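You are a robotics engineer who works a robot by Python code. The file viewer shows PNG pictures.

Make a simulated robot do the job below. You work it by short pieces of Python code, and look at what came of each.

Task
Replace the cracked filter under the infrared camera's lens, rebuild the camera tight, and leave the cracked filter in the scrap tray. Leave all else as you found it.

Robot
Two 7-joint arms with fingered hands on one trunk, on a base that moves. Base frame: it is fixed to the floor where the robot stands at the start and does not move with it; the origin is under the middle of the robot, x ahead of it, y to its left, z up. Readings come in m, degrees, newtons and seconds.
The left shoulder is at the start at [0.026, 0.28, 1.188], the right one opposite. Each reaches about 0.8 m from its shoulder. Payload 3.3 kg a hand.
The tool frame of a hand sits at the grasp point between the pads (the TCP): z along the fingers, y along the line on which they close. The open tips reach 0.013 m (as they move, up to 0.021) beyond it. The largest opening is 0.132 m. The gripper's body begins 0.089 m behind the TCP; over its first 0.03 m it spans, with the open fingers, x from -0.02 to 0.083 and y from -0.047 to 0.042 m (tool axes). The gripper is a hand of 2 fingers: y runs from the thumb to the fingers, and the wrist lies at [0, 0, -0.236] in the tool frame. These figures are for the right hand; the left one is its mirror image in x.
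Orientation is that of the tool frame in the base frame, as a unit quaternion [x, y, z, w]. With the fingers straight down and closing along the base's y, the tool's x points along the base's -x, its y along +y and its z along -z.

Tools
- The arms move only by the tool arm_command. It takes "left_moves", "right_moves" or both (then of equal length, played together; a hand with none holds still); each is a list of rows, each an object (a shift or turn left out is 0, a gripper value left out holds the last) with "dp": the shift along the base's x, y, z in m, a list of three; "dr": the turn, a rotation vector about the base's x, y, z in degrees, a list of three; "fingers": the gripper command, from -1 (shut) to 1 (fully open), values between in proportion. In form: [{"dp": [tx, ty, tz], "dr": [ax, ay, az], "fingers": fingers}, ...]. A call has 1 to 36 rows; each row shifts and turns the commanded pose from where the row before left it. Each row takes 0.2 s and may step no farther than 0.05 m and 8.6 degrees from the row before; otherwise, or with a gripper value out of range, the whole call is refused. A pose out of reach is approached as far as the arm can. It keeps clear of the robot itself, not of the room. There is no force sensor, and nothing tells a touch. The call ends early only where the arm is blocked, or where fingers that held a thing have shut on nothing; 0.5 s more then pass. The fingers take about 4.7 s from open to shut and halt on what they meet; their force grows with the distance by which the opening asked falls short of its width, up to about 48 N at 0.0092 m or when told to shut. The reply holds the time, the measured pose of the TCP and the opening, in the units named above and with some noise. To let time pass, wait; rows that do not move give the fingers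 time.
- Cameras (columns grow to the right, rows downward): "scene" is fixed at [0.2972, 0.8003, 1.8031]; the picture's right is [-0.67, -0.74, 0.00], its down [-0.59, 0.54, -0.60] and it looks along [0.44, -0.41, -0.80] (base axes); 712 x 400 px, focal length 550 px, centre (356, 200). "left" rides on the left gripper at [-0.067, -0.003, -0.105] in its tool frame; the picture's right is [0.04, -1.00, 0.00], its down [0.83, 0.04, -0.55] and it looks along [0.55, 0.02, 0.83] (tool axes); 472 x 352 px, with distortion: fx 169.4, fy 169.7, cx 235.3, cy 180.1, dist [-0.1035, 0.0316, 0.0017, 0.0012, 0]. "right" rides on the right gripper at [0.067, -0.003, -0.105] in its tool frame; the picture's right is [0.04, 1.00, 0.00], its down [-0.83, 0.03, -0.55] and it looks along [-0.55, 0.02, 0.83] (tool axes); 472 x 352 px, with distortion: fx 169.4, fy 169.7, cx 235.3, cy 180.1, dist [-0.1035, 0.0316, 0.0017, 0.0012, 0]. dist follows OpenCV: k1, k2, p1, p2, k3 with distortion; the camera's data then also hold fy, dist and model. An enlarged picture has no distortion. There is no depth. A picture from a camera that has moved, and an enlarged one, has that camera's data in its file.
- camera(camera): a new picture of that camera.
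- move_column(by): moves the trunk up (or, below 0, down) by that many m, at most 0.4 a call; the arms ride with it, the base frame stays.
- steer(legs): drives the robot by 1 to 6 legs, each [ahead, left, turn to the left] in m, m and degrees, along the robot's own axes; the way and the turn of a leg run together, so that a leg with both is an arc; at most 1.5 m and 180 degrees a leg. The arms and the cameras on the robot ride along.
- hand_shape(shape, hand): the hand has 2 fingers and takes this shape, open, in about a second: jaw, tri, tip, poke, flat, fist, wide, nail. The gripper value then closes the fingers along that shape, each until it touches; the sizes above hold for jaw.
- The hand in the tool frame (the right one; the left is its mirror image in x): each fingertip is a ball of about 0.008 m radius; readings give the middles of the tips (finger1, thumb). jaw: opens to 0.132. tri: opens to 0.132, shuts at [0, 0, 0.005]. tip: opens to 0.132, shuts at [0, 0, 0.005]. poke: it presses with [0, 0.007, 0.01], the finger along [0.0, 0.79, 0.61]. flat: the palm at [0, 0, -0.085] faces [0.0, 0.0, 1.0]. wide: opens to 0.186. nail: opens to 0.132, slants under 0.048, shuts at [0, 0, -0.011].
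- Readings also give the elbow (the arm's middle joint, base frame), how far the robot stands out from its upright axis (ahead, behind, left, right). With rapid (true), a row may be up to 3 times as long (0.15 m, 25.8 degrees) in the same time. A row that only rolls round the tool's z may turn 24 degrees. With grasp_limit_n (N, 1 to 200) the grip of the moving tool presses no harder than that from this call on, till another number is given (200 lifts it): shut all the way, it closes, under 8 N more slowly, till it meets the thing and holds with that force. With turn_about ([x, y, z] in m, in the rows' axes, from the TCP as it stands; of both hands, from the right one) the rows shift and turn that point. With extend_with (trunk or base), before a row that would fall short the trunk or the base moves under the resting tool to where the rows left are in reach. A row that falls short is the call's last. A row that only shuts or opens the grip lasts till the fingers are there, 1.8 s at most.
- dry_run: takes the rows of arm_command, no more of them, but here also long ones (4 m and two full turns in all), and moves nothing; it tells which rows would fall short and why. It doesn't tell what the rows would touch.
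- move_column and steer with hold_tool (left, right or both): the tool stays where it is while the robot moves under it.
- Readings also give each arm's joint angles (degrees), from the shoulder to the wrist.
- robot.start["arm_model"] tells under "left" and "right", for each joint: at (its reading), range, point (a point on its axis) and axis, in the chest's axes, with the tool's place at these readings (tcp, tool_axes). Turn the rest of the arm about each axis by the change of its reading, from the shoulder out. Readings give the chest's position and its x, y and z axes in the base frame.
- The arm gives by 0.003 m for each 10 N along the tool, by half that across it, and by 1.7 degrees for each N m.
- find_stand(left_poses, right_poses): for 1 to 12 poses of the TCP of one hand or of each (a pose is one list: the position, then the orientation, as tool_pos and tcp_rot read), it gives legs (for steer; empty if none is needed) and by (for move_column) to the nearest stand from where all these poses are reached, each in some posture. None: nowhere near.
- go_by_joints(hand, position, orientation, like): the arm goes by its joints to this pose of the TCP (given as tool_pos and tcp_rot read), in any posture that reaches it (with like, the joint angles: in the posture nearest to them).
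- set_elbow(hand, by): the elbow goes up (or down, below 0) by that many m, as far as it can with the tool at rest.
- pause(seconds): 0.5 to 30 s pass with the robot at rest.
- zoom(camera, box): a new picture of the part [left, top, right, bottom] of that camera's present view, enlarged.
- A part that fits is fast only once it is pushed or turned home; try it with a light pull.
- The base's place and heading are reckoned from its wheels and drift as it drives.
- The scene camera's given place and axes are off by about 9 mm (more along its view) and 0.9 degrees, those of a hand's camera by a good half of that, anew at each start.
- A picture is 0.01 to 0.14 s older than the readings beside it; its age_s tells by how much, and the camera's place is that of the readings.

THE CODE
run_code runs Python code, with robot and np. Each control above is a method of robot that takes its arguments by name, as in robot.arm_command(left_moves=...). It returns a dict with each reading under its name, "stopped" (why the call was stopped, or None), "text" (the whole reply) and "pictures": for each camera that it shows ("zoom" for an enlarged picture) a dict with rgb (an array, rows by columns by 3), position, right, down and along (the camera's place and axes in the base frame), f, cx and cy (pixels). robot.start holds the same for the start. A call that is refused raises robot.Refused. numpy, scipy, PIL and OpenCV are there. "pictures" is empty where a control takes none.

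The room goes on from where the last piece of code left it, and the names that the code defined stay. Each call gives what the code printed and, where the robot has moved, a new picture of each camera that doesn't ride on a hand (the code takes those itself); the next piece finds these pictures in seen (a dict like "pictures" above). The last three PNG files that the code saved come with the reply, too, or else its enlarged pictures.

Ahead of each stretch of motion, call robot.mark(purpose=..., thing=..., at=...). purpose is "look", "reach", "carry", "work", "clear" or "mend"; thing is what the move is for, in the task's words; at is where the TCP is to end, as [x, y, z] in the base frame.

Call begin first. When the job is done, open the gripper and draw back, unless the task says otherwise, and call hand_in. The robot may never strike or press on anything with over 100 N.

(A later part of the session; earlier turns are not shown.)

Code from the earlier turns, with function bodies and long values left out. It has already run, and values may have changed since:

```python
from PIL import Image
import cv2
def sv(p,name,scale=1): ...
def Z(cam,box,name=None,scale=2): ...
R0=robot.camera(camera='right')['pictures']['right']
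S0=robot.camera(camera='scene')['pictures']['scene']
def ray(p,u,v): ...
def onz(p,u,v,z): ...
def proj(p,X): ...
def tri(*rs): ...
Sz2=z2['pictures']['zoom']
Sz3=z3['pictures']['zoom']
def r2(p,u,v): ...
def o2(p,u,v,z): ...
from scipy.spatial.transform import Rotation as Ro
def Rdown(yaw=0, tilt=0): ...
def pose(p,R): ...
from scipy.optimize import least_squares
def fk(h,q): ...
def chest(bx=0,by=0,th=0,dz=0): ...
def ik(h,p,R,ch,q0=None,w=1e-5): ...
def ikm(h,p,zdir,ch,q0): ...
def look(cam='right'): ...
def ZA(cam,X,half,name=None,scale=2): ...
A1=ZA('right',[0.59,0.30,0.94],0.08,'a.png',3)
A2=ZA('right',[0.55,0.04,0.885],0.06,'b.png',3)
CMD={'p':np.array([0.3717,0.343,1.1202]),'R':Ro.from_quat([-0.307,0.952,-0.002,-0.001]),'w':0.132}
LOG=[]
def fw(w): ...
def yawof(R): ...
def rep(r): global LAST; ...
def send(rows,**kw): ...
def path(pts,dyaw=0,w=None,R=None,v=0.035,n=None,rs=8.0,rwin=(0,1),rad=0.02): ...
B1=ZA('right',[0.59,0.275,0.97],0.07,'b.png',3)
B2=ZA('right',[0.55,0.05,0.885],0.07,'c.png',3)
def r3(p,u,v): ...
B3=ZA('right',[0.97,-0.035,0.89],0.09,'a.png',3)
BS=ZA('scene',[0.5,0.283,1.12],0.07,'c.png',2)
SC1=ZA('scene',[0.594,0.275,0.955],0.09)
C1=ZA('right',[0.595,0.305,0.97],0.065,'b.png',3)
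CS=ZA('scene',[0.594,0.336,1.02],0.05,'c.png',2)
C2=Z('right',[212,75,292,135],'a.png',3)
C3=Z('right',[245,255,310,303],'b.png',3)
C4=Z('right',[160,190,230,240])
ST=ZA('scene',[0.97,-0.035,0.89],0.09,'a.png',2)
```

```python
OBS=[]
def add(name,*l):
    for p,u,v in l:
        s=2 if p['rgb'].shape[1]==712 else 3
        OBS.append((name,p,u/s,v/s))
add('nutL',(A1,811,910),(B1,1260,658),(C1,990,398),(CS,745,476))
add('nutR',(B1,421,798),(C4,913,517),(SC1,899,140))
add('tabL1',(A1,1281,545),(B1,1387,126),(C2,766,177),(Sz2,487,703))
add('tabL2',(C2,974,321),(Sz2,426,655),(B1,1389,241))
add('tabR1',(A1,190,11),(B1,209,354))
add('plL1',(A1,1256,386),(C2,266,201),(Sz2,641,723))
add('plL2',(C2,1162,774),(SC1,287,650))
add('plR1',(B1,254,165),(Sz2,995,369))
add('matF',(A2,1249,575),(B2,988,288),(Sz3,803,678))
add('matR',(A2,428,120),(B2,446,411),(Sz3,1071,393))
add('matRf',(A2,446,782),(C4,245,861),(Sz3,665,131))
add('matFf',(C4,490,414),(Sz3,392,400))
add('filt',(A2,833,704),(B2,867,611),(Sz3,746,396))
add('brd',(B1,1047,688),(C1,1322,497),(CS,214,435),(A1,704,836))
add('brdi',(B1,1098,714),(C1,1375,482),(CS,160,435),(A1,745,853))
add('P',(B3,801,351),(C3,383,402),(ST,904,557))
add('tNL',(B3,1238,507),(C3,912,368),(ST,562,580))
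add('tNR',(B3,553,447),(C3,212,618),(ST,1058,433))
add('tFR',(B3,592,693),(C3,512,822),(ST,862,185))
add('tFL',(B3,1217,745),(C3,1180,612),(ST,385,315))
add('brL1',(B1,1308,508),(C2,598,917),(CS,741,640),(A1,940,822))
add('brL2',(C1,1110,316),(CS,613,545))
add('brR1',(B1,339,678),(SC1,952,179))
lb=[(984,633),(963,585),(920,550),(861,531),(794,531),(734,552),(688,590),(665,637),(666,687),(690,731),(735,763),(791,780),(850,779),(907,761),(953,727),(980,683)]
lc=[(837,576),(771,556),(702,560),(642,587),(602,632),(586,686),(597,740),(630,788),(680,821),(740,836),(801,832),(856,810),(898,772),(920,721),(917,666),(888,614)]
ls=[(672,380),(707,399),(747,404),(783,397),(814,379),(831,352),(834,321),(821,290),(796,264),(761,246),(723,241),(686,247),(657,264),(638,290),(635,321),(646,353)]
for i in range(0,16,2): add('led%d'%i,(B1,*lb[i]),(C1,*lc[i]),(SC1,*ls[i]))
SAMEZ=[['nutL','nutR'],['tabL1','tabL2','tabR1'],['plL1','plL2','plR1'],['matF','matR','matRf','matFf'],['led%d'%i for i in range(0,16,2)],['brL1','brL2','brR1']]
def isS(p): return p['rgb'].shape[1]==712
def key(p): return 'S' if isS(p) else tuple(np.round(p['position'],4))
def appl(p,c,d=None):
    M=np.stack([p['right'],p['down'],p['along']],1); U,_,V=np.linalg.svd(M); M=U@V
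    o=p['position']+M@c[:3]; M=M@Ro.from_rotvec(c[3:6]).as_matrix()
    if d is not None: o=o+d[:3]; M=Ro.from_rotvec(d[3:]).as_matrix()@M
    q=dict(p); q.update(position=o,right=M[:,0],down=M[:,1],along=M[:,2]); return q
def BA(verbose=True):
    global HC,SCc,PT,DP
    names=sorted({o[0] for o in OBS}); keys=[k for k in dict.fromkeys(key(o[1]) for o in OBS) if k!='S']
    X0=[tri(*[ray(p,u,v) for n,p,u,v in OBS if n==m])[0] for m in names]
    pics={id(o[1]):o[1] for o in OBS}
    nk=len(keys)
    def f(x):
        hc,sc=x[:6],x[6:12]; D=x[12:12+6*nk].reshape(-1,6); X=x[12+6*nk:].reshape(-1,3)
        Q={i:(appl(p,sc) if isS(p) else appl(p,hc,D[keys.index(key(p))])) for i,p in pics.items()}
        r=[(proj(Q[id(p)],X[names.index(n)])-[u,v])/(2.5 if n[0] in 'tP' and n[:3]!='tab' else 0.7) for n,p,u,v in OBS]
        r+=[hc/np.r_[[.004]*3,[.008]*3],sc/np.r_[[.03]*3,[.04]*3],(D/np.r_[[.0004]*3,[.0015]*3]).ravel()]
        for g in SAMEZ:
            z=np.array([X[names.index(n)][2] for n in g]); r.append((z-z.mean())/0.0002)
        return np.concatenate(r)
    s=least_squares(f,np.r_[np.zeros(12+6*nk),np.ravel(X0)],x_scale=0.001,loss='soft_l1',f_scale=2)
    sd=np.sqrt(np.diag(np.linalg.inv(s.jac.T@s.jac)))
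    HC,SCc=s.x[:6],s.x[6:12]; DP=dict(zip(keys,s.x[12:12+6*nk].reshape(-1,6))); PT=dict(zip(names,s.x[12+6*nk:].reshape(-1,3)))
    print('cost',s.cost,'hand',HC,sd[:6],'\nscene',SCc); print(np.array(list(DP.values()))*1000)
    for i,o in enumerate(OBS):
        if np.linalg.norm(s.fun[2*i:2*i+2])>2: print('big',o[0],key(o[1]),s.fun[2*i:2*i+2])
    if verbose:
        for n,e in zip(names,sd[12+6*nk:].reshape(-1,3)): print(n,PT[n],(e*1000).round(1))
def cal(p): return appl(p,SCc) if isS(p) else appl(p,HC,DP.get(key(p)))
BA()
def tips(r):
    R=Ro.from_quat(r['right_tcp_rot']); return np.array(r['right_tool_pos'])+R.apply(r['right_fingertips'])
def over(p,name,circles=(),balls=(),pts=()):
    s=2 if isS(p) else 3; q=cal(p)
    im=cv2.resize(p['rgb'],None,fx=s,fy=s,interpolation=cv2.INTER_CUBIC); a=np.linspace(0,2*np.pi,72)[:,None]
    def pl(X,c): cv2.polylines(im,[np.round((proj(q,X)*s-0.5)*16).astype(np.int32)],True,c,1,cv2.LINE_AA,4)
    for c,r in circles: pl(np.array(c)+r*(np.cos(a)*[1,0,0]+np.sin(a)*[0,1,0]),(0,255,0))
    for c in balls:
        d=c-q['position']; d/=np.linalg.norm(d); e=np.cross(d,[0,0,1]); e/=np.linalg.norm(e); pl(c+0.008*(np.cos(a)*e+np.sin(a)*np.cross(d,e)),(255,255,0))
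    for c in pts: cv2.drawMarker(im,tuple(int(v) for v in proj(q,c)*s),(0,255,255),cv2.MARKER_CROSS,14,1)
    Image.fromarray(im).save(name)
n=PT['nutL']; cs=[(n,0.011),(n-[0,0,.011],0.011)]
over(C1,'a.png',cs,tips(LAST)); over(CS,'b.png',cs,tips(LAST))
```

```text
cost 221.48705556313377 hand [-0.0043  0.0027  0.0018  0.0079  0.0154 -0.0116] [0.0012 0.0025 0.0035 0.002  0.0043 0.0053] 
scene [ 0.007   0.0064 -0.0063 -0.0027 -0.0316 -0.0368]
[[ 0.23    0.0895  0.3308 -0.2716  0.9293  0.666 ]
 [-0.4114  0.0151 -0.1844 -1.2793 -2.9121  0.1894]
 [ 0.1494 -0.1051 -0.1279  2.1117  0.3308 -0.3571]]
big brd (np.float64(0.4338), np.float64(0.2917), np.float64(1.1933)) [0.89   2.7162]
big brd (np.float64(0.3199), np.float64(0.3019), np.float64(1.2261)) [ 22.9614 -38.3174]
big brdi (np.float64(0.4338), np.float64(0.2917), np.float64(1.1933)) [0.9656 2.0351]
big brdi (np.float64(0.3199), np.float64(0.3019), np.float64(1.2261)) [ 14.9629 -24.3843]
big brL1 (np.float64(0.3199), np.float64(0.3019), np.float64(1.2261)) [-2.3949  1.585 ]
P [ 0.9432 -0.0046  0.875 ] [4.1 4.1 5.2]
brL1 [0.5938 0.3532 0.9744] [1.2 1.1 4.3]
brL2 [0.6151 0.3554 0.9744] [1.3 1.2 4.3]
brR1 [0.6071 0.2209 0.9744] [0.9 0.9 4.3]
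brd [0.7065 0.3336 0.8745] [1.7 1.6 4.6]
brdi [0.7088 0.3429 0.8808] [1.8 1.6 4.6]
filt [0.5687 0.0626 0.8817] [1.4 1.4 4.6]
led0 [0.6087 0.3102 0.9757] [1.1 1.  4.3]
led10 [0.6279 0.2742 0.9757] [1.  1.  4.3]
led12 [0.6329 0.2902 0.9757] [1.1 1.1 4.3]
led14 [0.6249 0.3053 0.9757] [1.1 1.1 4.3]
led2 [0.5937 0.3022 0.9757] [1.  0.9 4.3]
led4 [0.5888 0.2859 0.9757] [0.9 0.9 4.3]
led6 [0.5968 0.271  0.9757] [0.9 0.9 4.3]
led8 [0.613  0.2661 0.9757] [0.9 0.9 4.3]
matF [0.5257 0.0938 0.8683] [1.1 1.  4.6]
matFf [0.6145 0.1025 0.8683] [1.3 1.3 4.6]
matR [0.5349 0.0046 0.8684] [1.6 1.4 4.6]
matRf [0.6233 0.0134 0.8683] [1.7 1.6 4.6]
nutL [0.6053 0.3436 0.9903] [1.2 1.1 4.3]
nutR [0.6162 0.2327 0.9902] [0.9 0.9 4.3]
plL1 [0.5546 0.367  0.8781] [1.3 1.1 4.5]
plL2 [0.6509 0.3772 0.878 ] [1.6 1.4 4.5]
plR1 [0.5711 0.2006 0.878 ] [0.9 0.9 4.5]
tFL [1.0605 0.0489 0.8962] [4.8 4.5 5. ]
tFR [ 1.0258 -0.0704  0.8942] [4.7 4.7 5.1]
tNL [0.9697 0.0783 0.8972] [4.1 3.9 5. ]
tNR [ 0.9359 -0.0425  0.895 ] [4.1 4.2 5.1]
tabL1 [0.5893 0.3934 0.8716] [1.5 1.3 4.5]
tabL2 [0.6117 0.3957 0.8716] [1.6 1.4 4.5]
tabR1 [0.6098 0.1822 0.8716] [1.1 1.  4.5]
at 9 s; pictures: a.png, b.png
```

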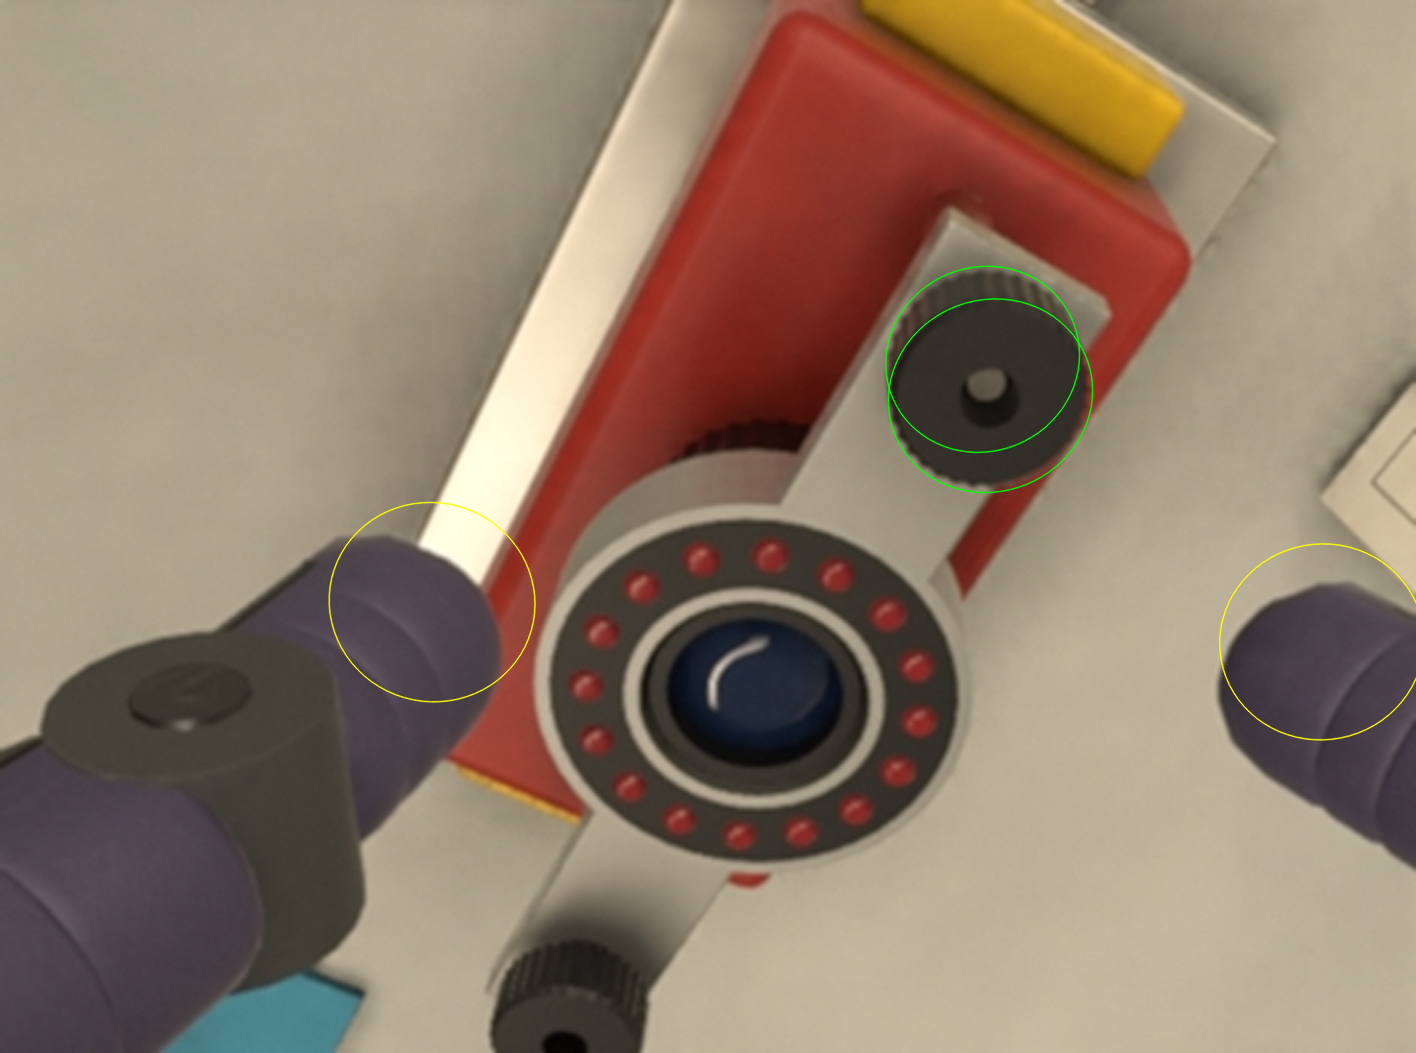

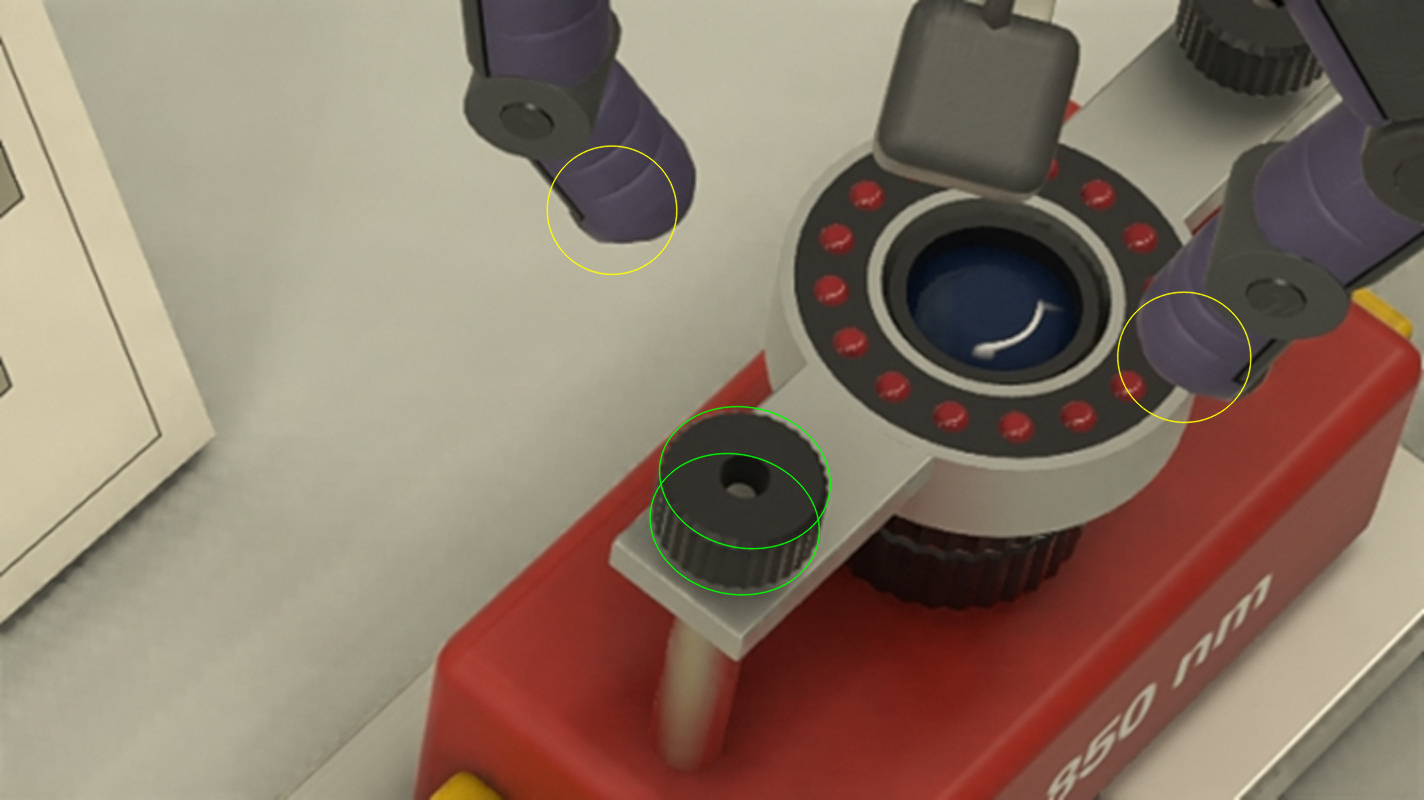

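```python
OBS[:]=[o for o in OBS if not (o[1] is A1 and o[0] in('brd','brdi','brL1'))]
def tipsN(r):
    R=Ro.from_quat(r['right_tcp_rot']); t=np.array(r['right_fingertips']); t[:,0]=0; t[:,2]=t[:,2].mean()
    return np.array(r['right_tool_pos'])+R.apply(t)
tc=tipsN(LOG[1]); tb=tipsN(LOG[0])
# (picture, pose key, TCP, point, u, v)
TOBS=[(C1,key(C1),tc[0],1321/3,690/3),(C1,key(C1),tc[1],398/3,645/3),(CS,key(C1),tc[0],630/2,177/2),(CS,key(C1),tc[1],1204/2,330/2),(BS,key(B1),tb[0],563/2,628/2),(BS,key(B1),tb[1],1020/2,382/2)]
def BA(verbose=True):
    global HC,SCc,PT,DP
    names=sorted({o[0] for o in OBS}); keys=[k for k in dict.fromkeys(key(o[1]) for o in OBS) if k!='S']
    X0=[tri(*[ray(p,u,v) for n,p,u,v in OBS if n==m])[0] for m in names]
    pics={id(o[1]):o[1] for o in OBS}; pics.update({id(o[0]):o[0] for o in TOBS})
    nk=len(keys)
    def f(x):
        hc,sc=x[:6],x[6:12]; D=x[12:12+6*nk].reshape(-1,6); X=x[12+6*nk:].reshape(-1,3)
        Q={i:(appl(p,sc) if isS(p) else appl(p,hc,D[keys.index(key(p))])) for i,p in pics.items()}
        r=[(proj(Q[id(p)],X[names.index(n)])-[u,v])/(2.5 if n[0] in 'tP' and n[:3]!='tab' else 0.7) for n,p,u,v in OBS]
        for p,k,t,u,v in TOBS:
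            d=D[keys.index(k)]; o=np.array(k); t=o+d[:3]+Ro.from_rotvec(d[3:]).apply(t-o)
            r.append((proj(Q[id(p)],t)-[u,v])/2.0)
        r+=[hc/np.r_[[.004]*3,[.008]*3],sc/np.r_[[.03]*3,[.04]*3],(D/np.r_[[.0004]*3,[.0015]*3]).ravel()]
        for g in SAMEZ:
            z=np.array([X[names.index(n)][2] for n in g]); r.append((z-z.mean())/0.0002)
        return np.concatenate(r)
    s=least_squares(f,np.r_[np.zeros(12+6*nk),np.ravel(X0)],x_scale=0.001,loss='soft_l1',f_scale=2)
    sd=np.sqrt(np.diag(np.linalg.inv(s.jac.T@s.jac)))
    HC,SCc=s.x[:6],s.x[6:12]; DP=dict(zip(keys,s.x[12:12+6*nk].reshape(-1,6))); PT=dict(zip(names,s.x[12+6*nk:].reshape(-1,3)))
    print('cost',s.cost,'hand',HC,sd[:6],'\nscene',SCc); print(np.array(list(DP.values()))*1000)
    for i,o in enumerate(OBS):
        if np.linalg.norm(s.fun[2*i:2*i+2])>2: print('big',o[0],np.array(key(o[1])),s.fun[2*i:2*i+2])
    print('tips',s.fun[2*len(OBS):2*len(OBS)+2*len(TOBS)].round(1))
    for n,e in zip(names,sd[12+6*nk:].reshape(-1,3)):
        if verbose or n in('nutL','nutR','filt','matF','brL1','tabL1'): print(n,PT[n],(e*1000).round(1))
    print('ring',np.mean([PT['led%d'%i] for i in range(0,16,2)],0))
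BA(False)
n=PT['nutL']; cs=[(n,0.0105),(n-[0,0,.011],0.0105)]
over(C1,'a.png',cs,tc); over(CS,'b.png',cs,tc); over(BS,'c.png',cs,tb)
```

```text
cost 22.09422390896391 hand [-0.0019 -0.0015  0.0082  0.0055  0.0081 -0.0102] [0.0004 0.0003 0.0008 0.0018 0.0026 0.003 ] 
scene [-0.0018  0.0114  0.0026 -0.0019 -0.0233 -0.0367]
[[ 0.0369  0.212   0.0331  0.3951 -0.3953  0.5319]
 [ 0.0045 -0.2085  0.2101 -0.6436 -0.9212  0.0358]
 [-0.0407 -0.0043 -0.2456  1.4978  0.5465 -0.3373]]
tips [ 0.7 -0.2 -0.6  0.1 -0.2  0.6  0.4 -0.3  0.  -0.5 -0.7  1.2]
brL1 [0.5948 0.3536 0.9673] [0.6 0.6 0.9]
filt [0.5682 0.0624 0.8756] [1.1 1.2 1.7]
matF [0.5252 0.0942 0.8626] [0.9 1.  1.6]
nutL [0.6063 0.3439 0.983 ] [0.6 0.6 0.9]
nutR [0.6167 0.2328 0.983 ] [0.6 0.7 0.9]
tabL1 [0.5901 0.3931 0.8646] [0.8 0.7 1.3]
ring [0.6116 0.2883 0.9684]
at 9 s; pictures: a.png, b.png, c.png
```

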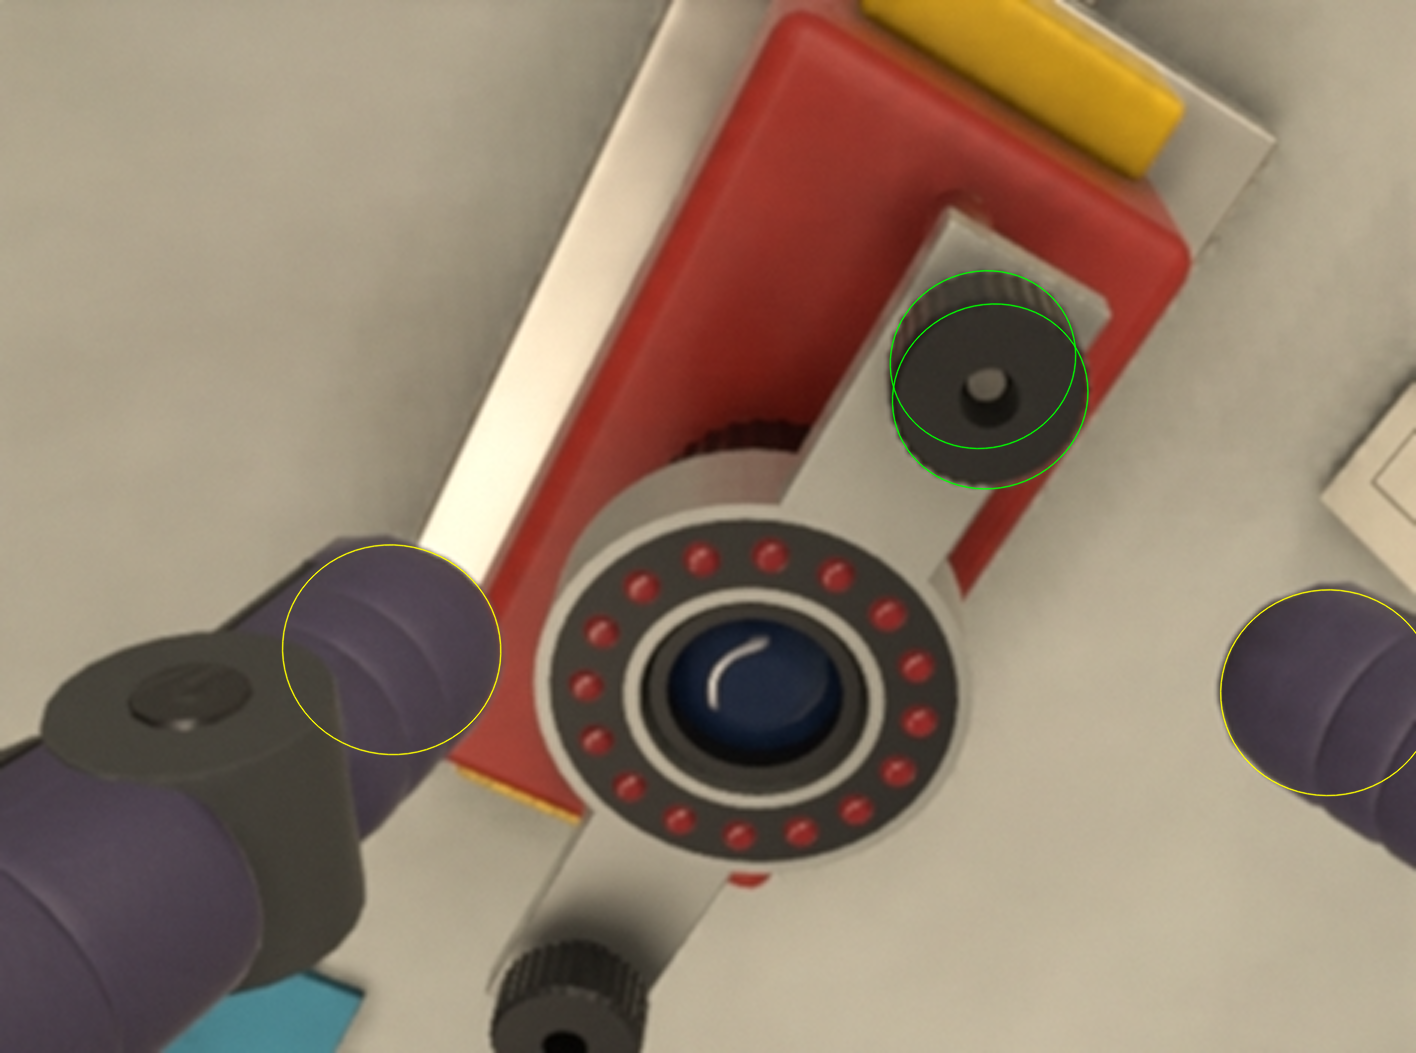

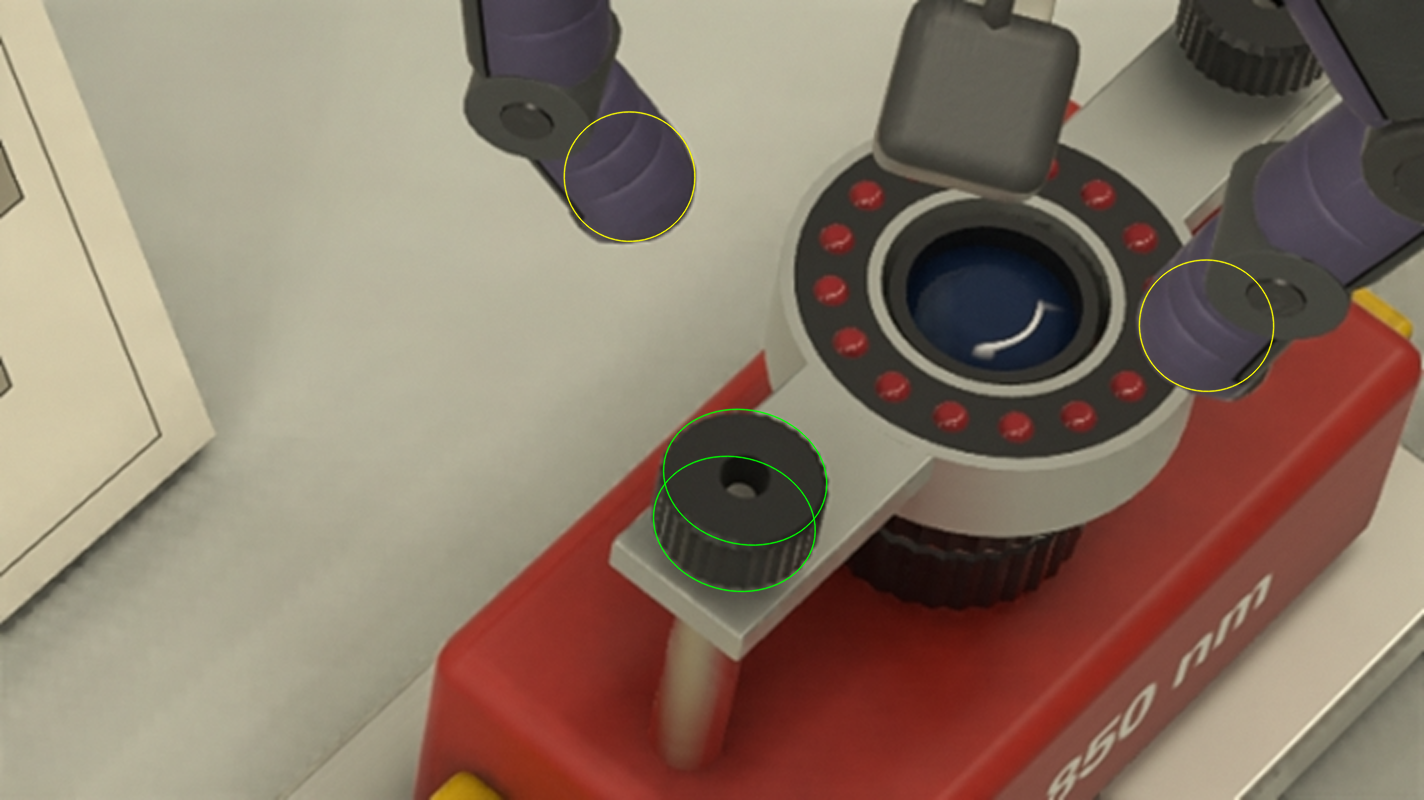

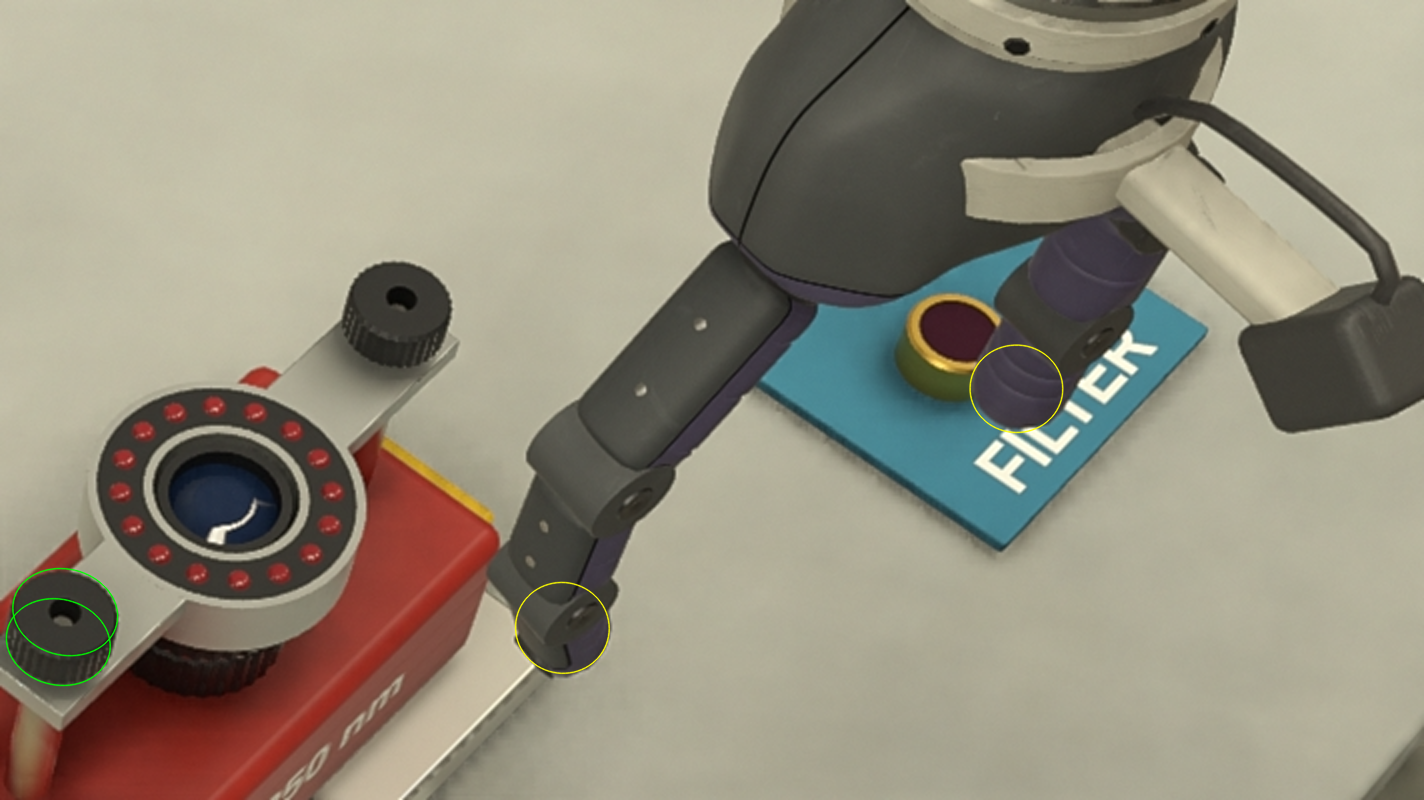

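```python
def sync(): CMD['p']=np.array(LAST['right_tool_pos'])
def both(X,half=0.035,circles=(),balls=True,pts=()):
    h=ZA('right',X,half); 
    # the scene camera's given pose is off: aim with the calibrated one
    u,v=proj(cal(S0),X); hh=max(half*550/1.0,17); s=Z('scene',[int(u-hh*1.78),int(v-hh),int(u+hh*1.78),int(v+hh)])
    b=tipsN(LAST) if balls else ()
    over(h,'a.png',circles,b,pts); over(s,'b.png',circles,b,pts); return h,s
def nutc(n): return [(n,0.0105),(np.array(n)-[0,0,.011],0.0105)]
NL=PT['nutL'].copy(); NR=PT['nutR'].copy()
sync()
robot.mark(purpose='reach',thing='thumb nut',at=[0.6063,0.3439,0.9838])
r=send(path([[NL[0],NL[1],1.015],[NL[0],NL[1],0.9840]],R=Rdown(-62),w=0.034,v=0.018))
D1,DS=both(NL,circles=nutc(NL))
```

```text
t 10.1 pos [0.6062 0.343  0.9831] err mm [-0.1 -0.9 -0.9] rot err [-0.16 -0.04 -0.01] yaw -62.0 w 0.0329 
  q [105.9, -1.2, -120.0, 61.2, -70.2, 27.7, 161.0] tips [[0.0006, 0.0253, 0.0051], [0.0, -0.0264, 0.0048]] stopped None
at 10 s; pictures: scene, a.png, b.png
```

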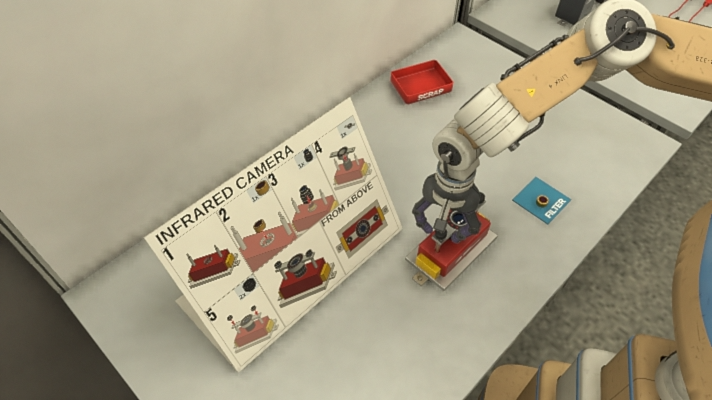

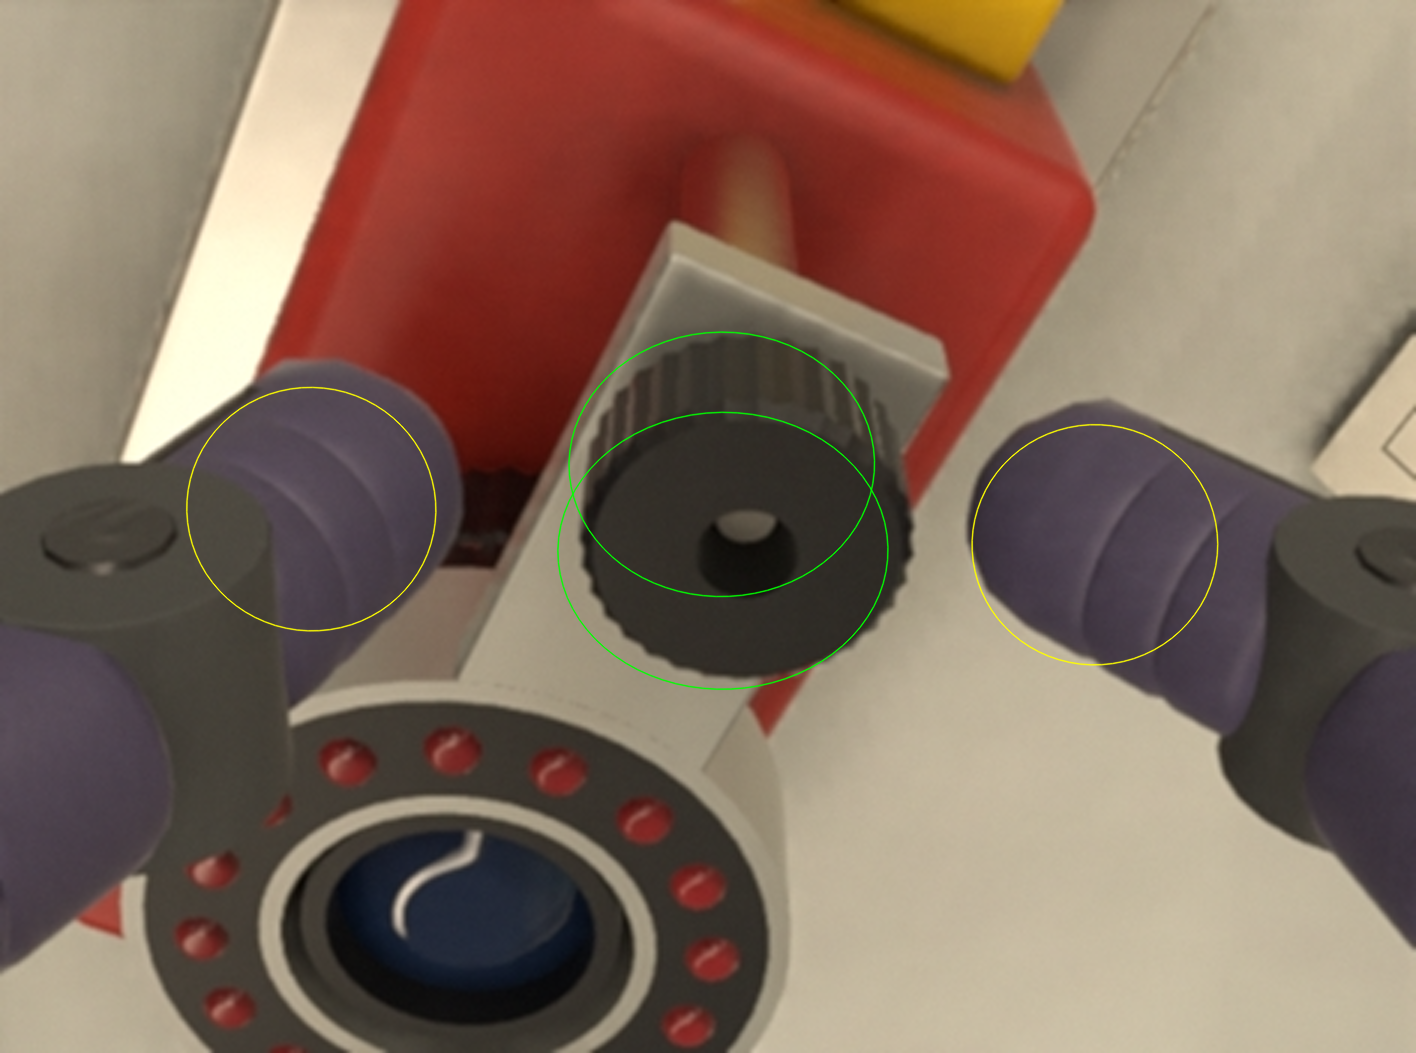

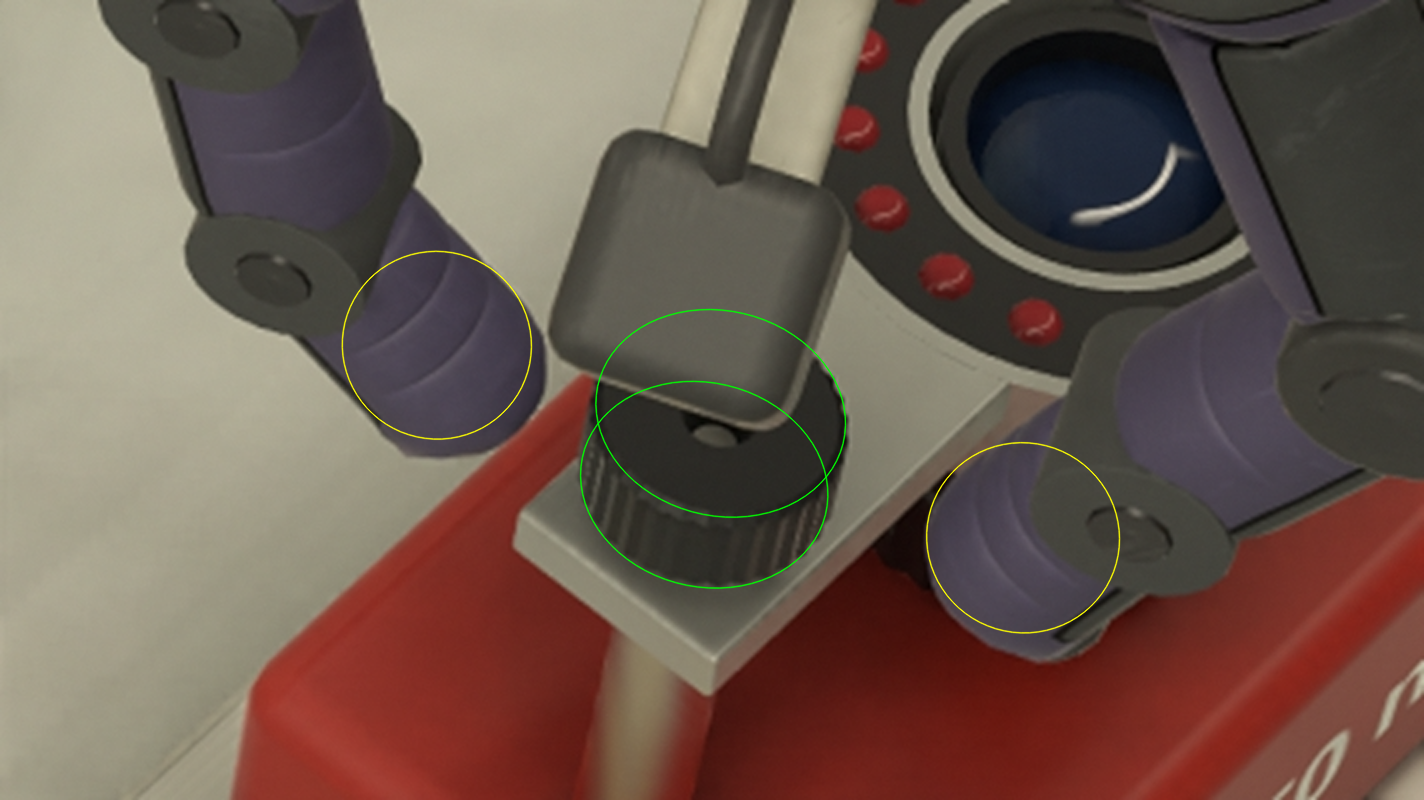

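```python
add('nutL',(D1,747,553)); add('brL1',(D1,676,259)); add('brL2',(D1,947,378)); add('brd',(D1,1313,468)); add('brdi',(D1,1383,445))
add('led0',(D1,558,772)); add('led2',(D1,347,762)); add('led14',(D1,698,887))
BA(False)
# nominal camera in tool
Ms=[];ts=[]
for r_,p in ((robot.start,R0),(LOG[0],B1),(LOG[1],C1),(LOG[2],D1)):
    R=Ro.from_quat(r_['right_tcp_rot']); M=Ro.from_matrix(np.stack([p['right'],p['down'],p['along']],1))
    Ms.append(R.inv()*M); ts.append(M.inv().apply(np.array(r_['right_tool_pos'])-p['position']))
print(np.array(ts)); print(np.array([m.as_rotvec(degrees=True) for m in Ms]))
MCT=Ro.concatenate(Ms).mean(); TC=np.mean(ts,0)
def toolpose(p,d=None):
    q=appl(p,np.zeros(6),DP.get(key(p)) if d is None else d); M=Ro.from_matrix(np.stack([q['right'],q['down'],q['along']],1))
    return q['position']+M.apply(TC), M*MCT.inv()
t,R=toolpose(D1); print(t,R.inv().apply(PT['nutL']-t)*1000)
h=ZA('right',NL,0.035); over(h,'a.png',nutc(PT['nutL']),t+R.apply([[0,.0245,.0053],[0,-.0245,.0053]])); print(h['position'],D1['position'])
```

```text
cost 33.94242736627366 hand [-0.0019 -0.0015  0.008   0.0052  0.0081 -0.0084] [0.0004 0.0003 0.0008 0.0017 0.0024 0.0029] 
scene [-0.0027  0.0103 -0.0017 -0.0024 -0.0237 -0.0347]
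[[-0.0779  0.2764  0.0571  0.2455 -0.0969  0.5856]
 [ 0.1011 -0.3798 -0.051  -0.794  -0.9336 -0.0567]
 [ 0.6998 -0.0336 -0.5448  2.5193  0.3582 -0.3354]
 [-0.7538  0.1152  0.5356 -0.8338 -0.0696 -0.1014]]
big brL1 [0.5731 0.4008 1.0866] [-1.0359 -1.9945]
tips [ 0.7 -0.4 -0.4  0.2  0.1  0.8  0.1 -0.5  0.6 -0.6 -0.8  1.2]
brL1 [0.5959 0.3535 0.9661] [0.6 0.5 0.9]
filt [0.5686 0.0611 0.8736] [1.  1.2 1.6]
matF [0.5255 0.0931 0.8605] [0.8 0.9 1.5]
nutL [0.6073 0.344  0.9818] [0.6 0.5 0.8]
nutR [0.6177 0.2321 0.9818] [0.6 0.6 0.8]
tabL1 [0.5913 0.3935 0.8628] [0.7 0.6 1.2]
ring [0.6126 0.288  0.9672]
[[-0.0001 -0.0036  0.1245]
 [-0.0005 -0.0029  0.1259]
 [-0.0001 -0.0032  0.1248]
 [-0.0005 -0.002   0.1231]]
[[-26.6552 -25.6186  85.0695]
 [-26.6576 -25.4224  84.7939]
 [-26.7536 -25.688   84.8547]
 [-26.6375 -25.6194  84.9215]]
[0.6056 0.3431 0.9819] [0.0085 1.8982 0.0926]
[0.5731 0.4008 1.0866] [0.5731 0.4008 1.0866]
at 10 s; pictures: a.png
```

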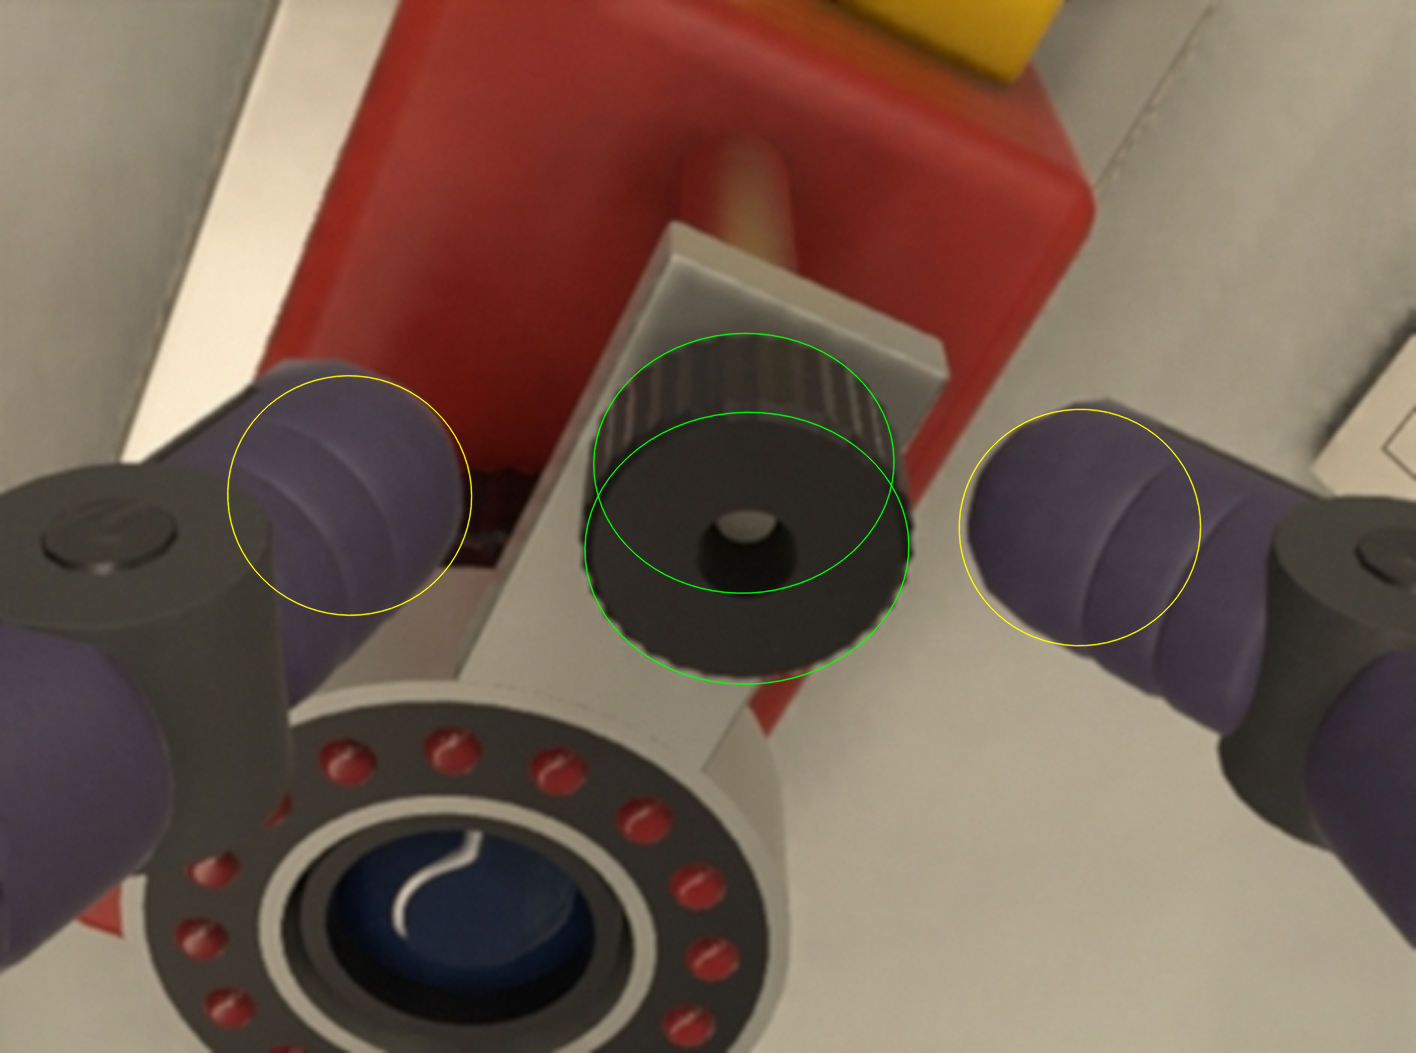

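```python
TC=(-MCT.inv().apply([0.067,-0.003,-0.105])+np.array(ts[0]))/2; print(TC)
def tipw(p,half): t,R=toolpose(p,np.zeros(6)); return t+R.apply([[0,half,.0053],[0,-half,.0053]])
tc=tipw(C1,0.036); tb=tipw(B1,0.0527); td=tipw(D1,0.025)
TOBS=[(C1,key(C1),tc[0],1324/3,688/3),(C1,key(C1),tc[1],393/3,645/3),(CS,key(C1),tc[0],630/2,177/2),(CS,key(C1),tc[1],1205/2,328/2),(BS,key(B1),tb[0],563/2,628/2),(BS,key(B1),tb[1],1020/2,384/2),
 (D1,key(D1),td[0],1089/3,523/3),(D1,key(D1),td[1],340/3,488/3),(DS,key(D1),td[0],450/2,360/2),(DS,key(D1),td[1],1022/2,556/2)]
BA(False)
t,R=toolpose(D1); off=PT['nutL']-t; print(t,off*1000)
robot.mark(purpose='work',thing='thumb nut',at=PT['nutL'].tolist())
d=off+[0,0,0.0005]
r=send([{'dp':d.tolist(),'fingers':fw(0.028)},{'fingers':-1}],grasp_limit_n=30)
E1,ES=both(NL,circles=nutc(PT['nutL']))
t,R=toolpose(E1); print(t,(PT['nutL']-t)*1000)
```

```text
[ 0.0001 -0.0029  0.1245]
cost 37.539351729582705 hand [-0.0016 -0.0011  0.0079  0.0055  0.0075 -0.0083] [0.0003 0.0003 0.0007 0.0017 0.0023 0.0027] 
scene [-0.0028  0.01   -0.0013 -0.0024 -0.0235 -0.0345]
[[ 0.0245  0.1909  0.0117  0.372  -0.2968  0.4325]
 [ 0.2109 -0.3194 -0.0722 -1.0373 -0.6241 -0.3207]
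 [ 0.4717 -0.0068 -0.5217  2.4312  0.3423 -0.2321]
 [-1.0395  0.1175  0.6365 -0.7097 -0.1827 -0.252 ]]
big brL1 [0.5731 0.4008 1.0866] [-0.9655 -2.068 ]
tips [ 0.1 -0.1 -0.1  0.3  0.3  0.8  0.2 -0.1  1.6 -0.1  0.1  0.8 -0.3  0.1
  0.9  0.5  0.3  1.4 -1.6 -1.5]
brL1 [0.596  0.3535 0.9666] [0.6 0.4 0.8]
filt [0.5686 0.0613 0.8741] [1.  1.2 1.6]
matF [0.5255 0.0932 0.861 ] [0.8 0.9 1.4]
nutL [0.6073 0.344  0.9823] [0.6 0.5 0.8]
nutR [0.6176 0.2323 0.9823] [0.6 0.6 0.8]
tabL1 [0.5914 0.3935 0.8633] [0.7 0.5 1.1]
ring [0.6126 0.2881 0.9677]
[0.6057 0.3432 0.9821] [1.6437 0.7265 0.2329]
t 11.3 pos [0.6075 0.3455 0.9838] err mm [-0.4  0.8 -0.9] rot err [-0.16 -0.04 -0.01] yaw -62.0 w 0.0183 
  q [105.9, -1.6, -120.3, 60.4, -70.2, 28.1, 160.6] tips [[-0.0002, 0.016, 0.0041], [-0.0003, -0.0163, 0.0042]] stopped None
[0.6058 0.3445 0.9824] [ 1.5714 -0.5682 -0.0796]
at 11 s; pictures: scene, a.png, b.png
```

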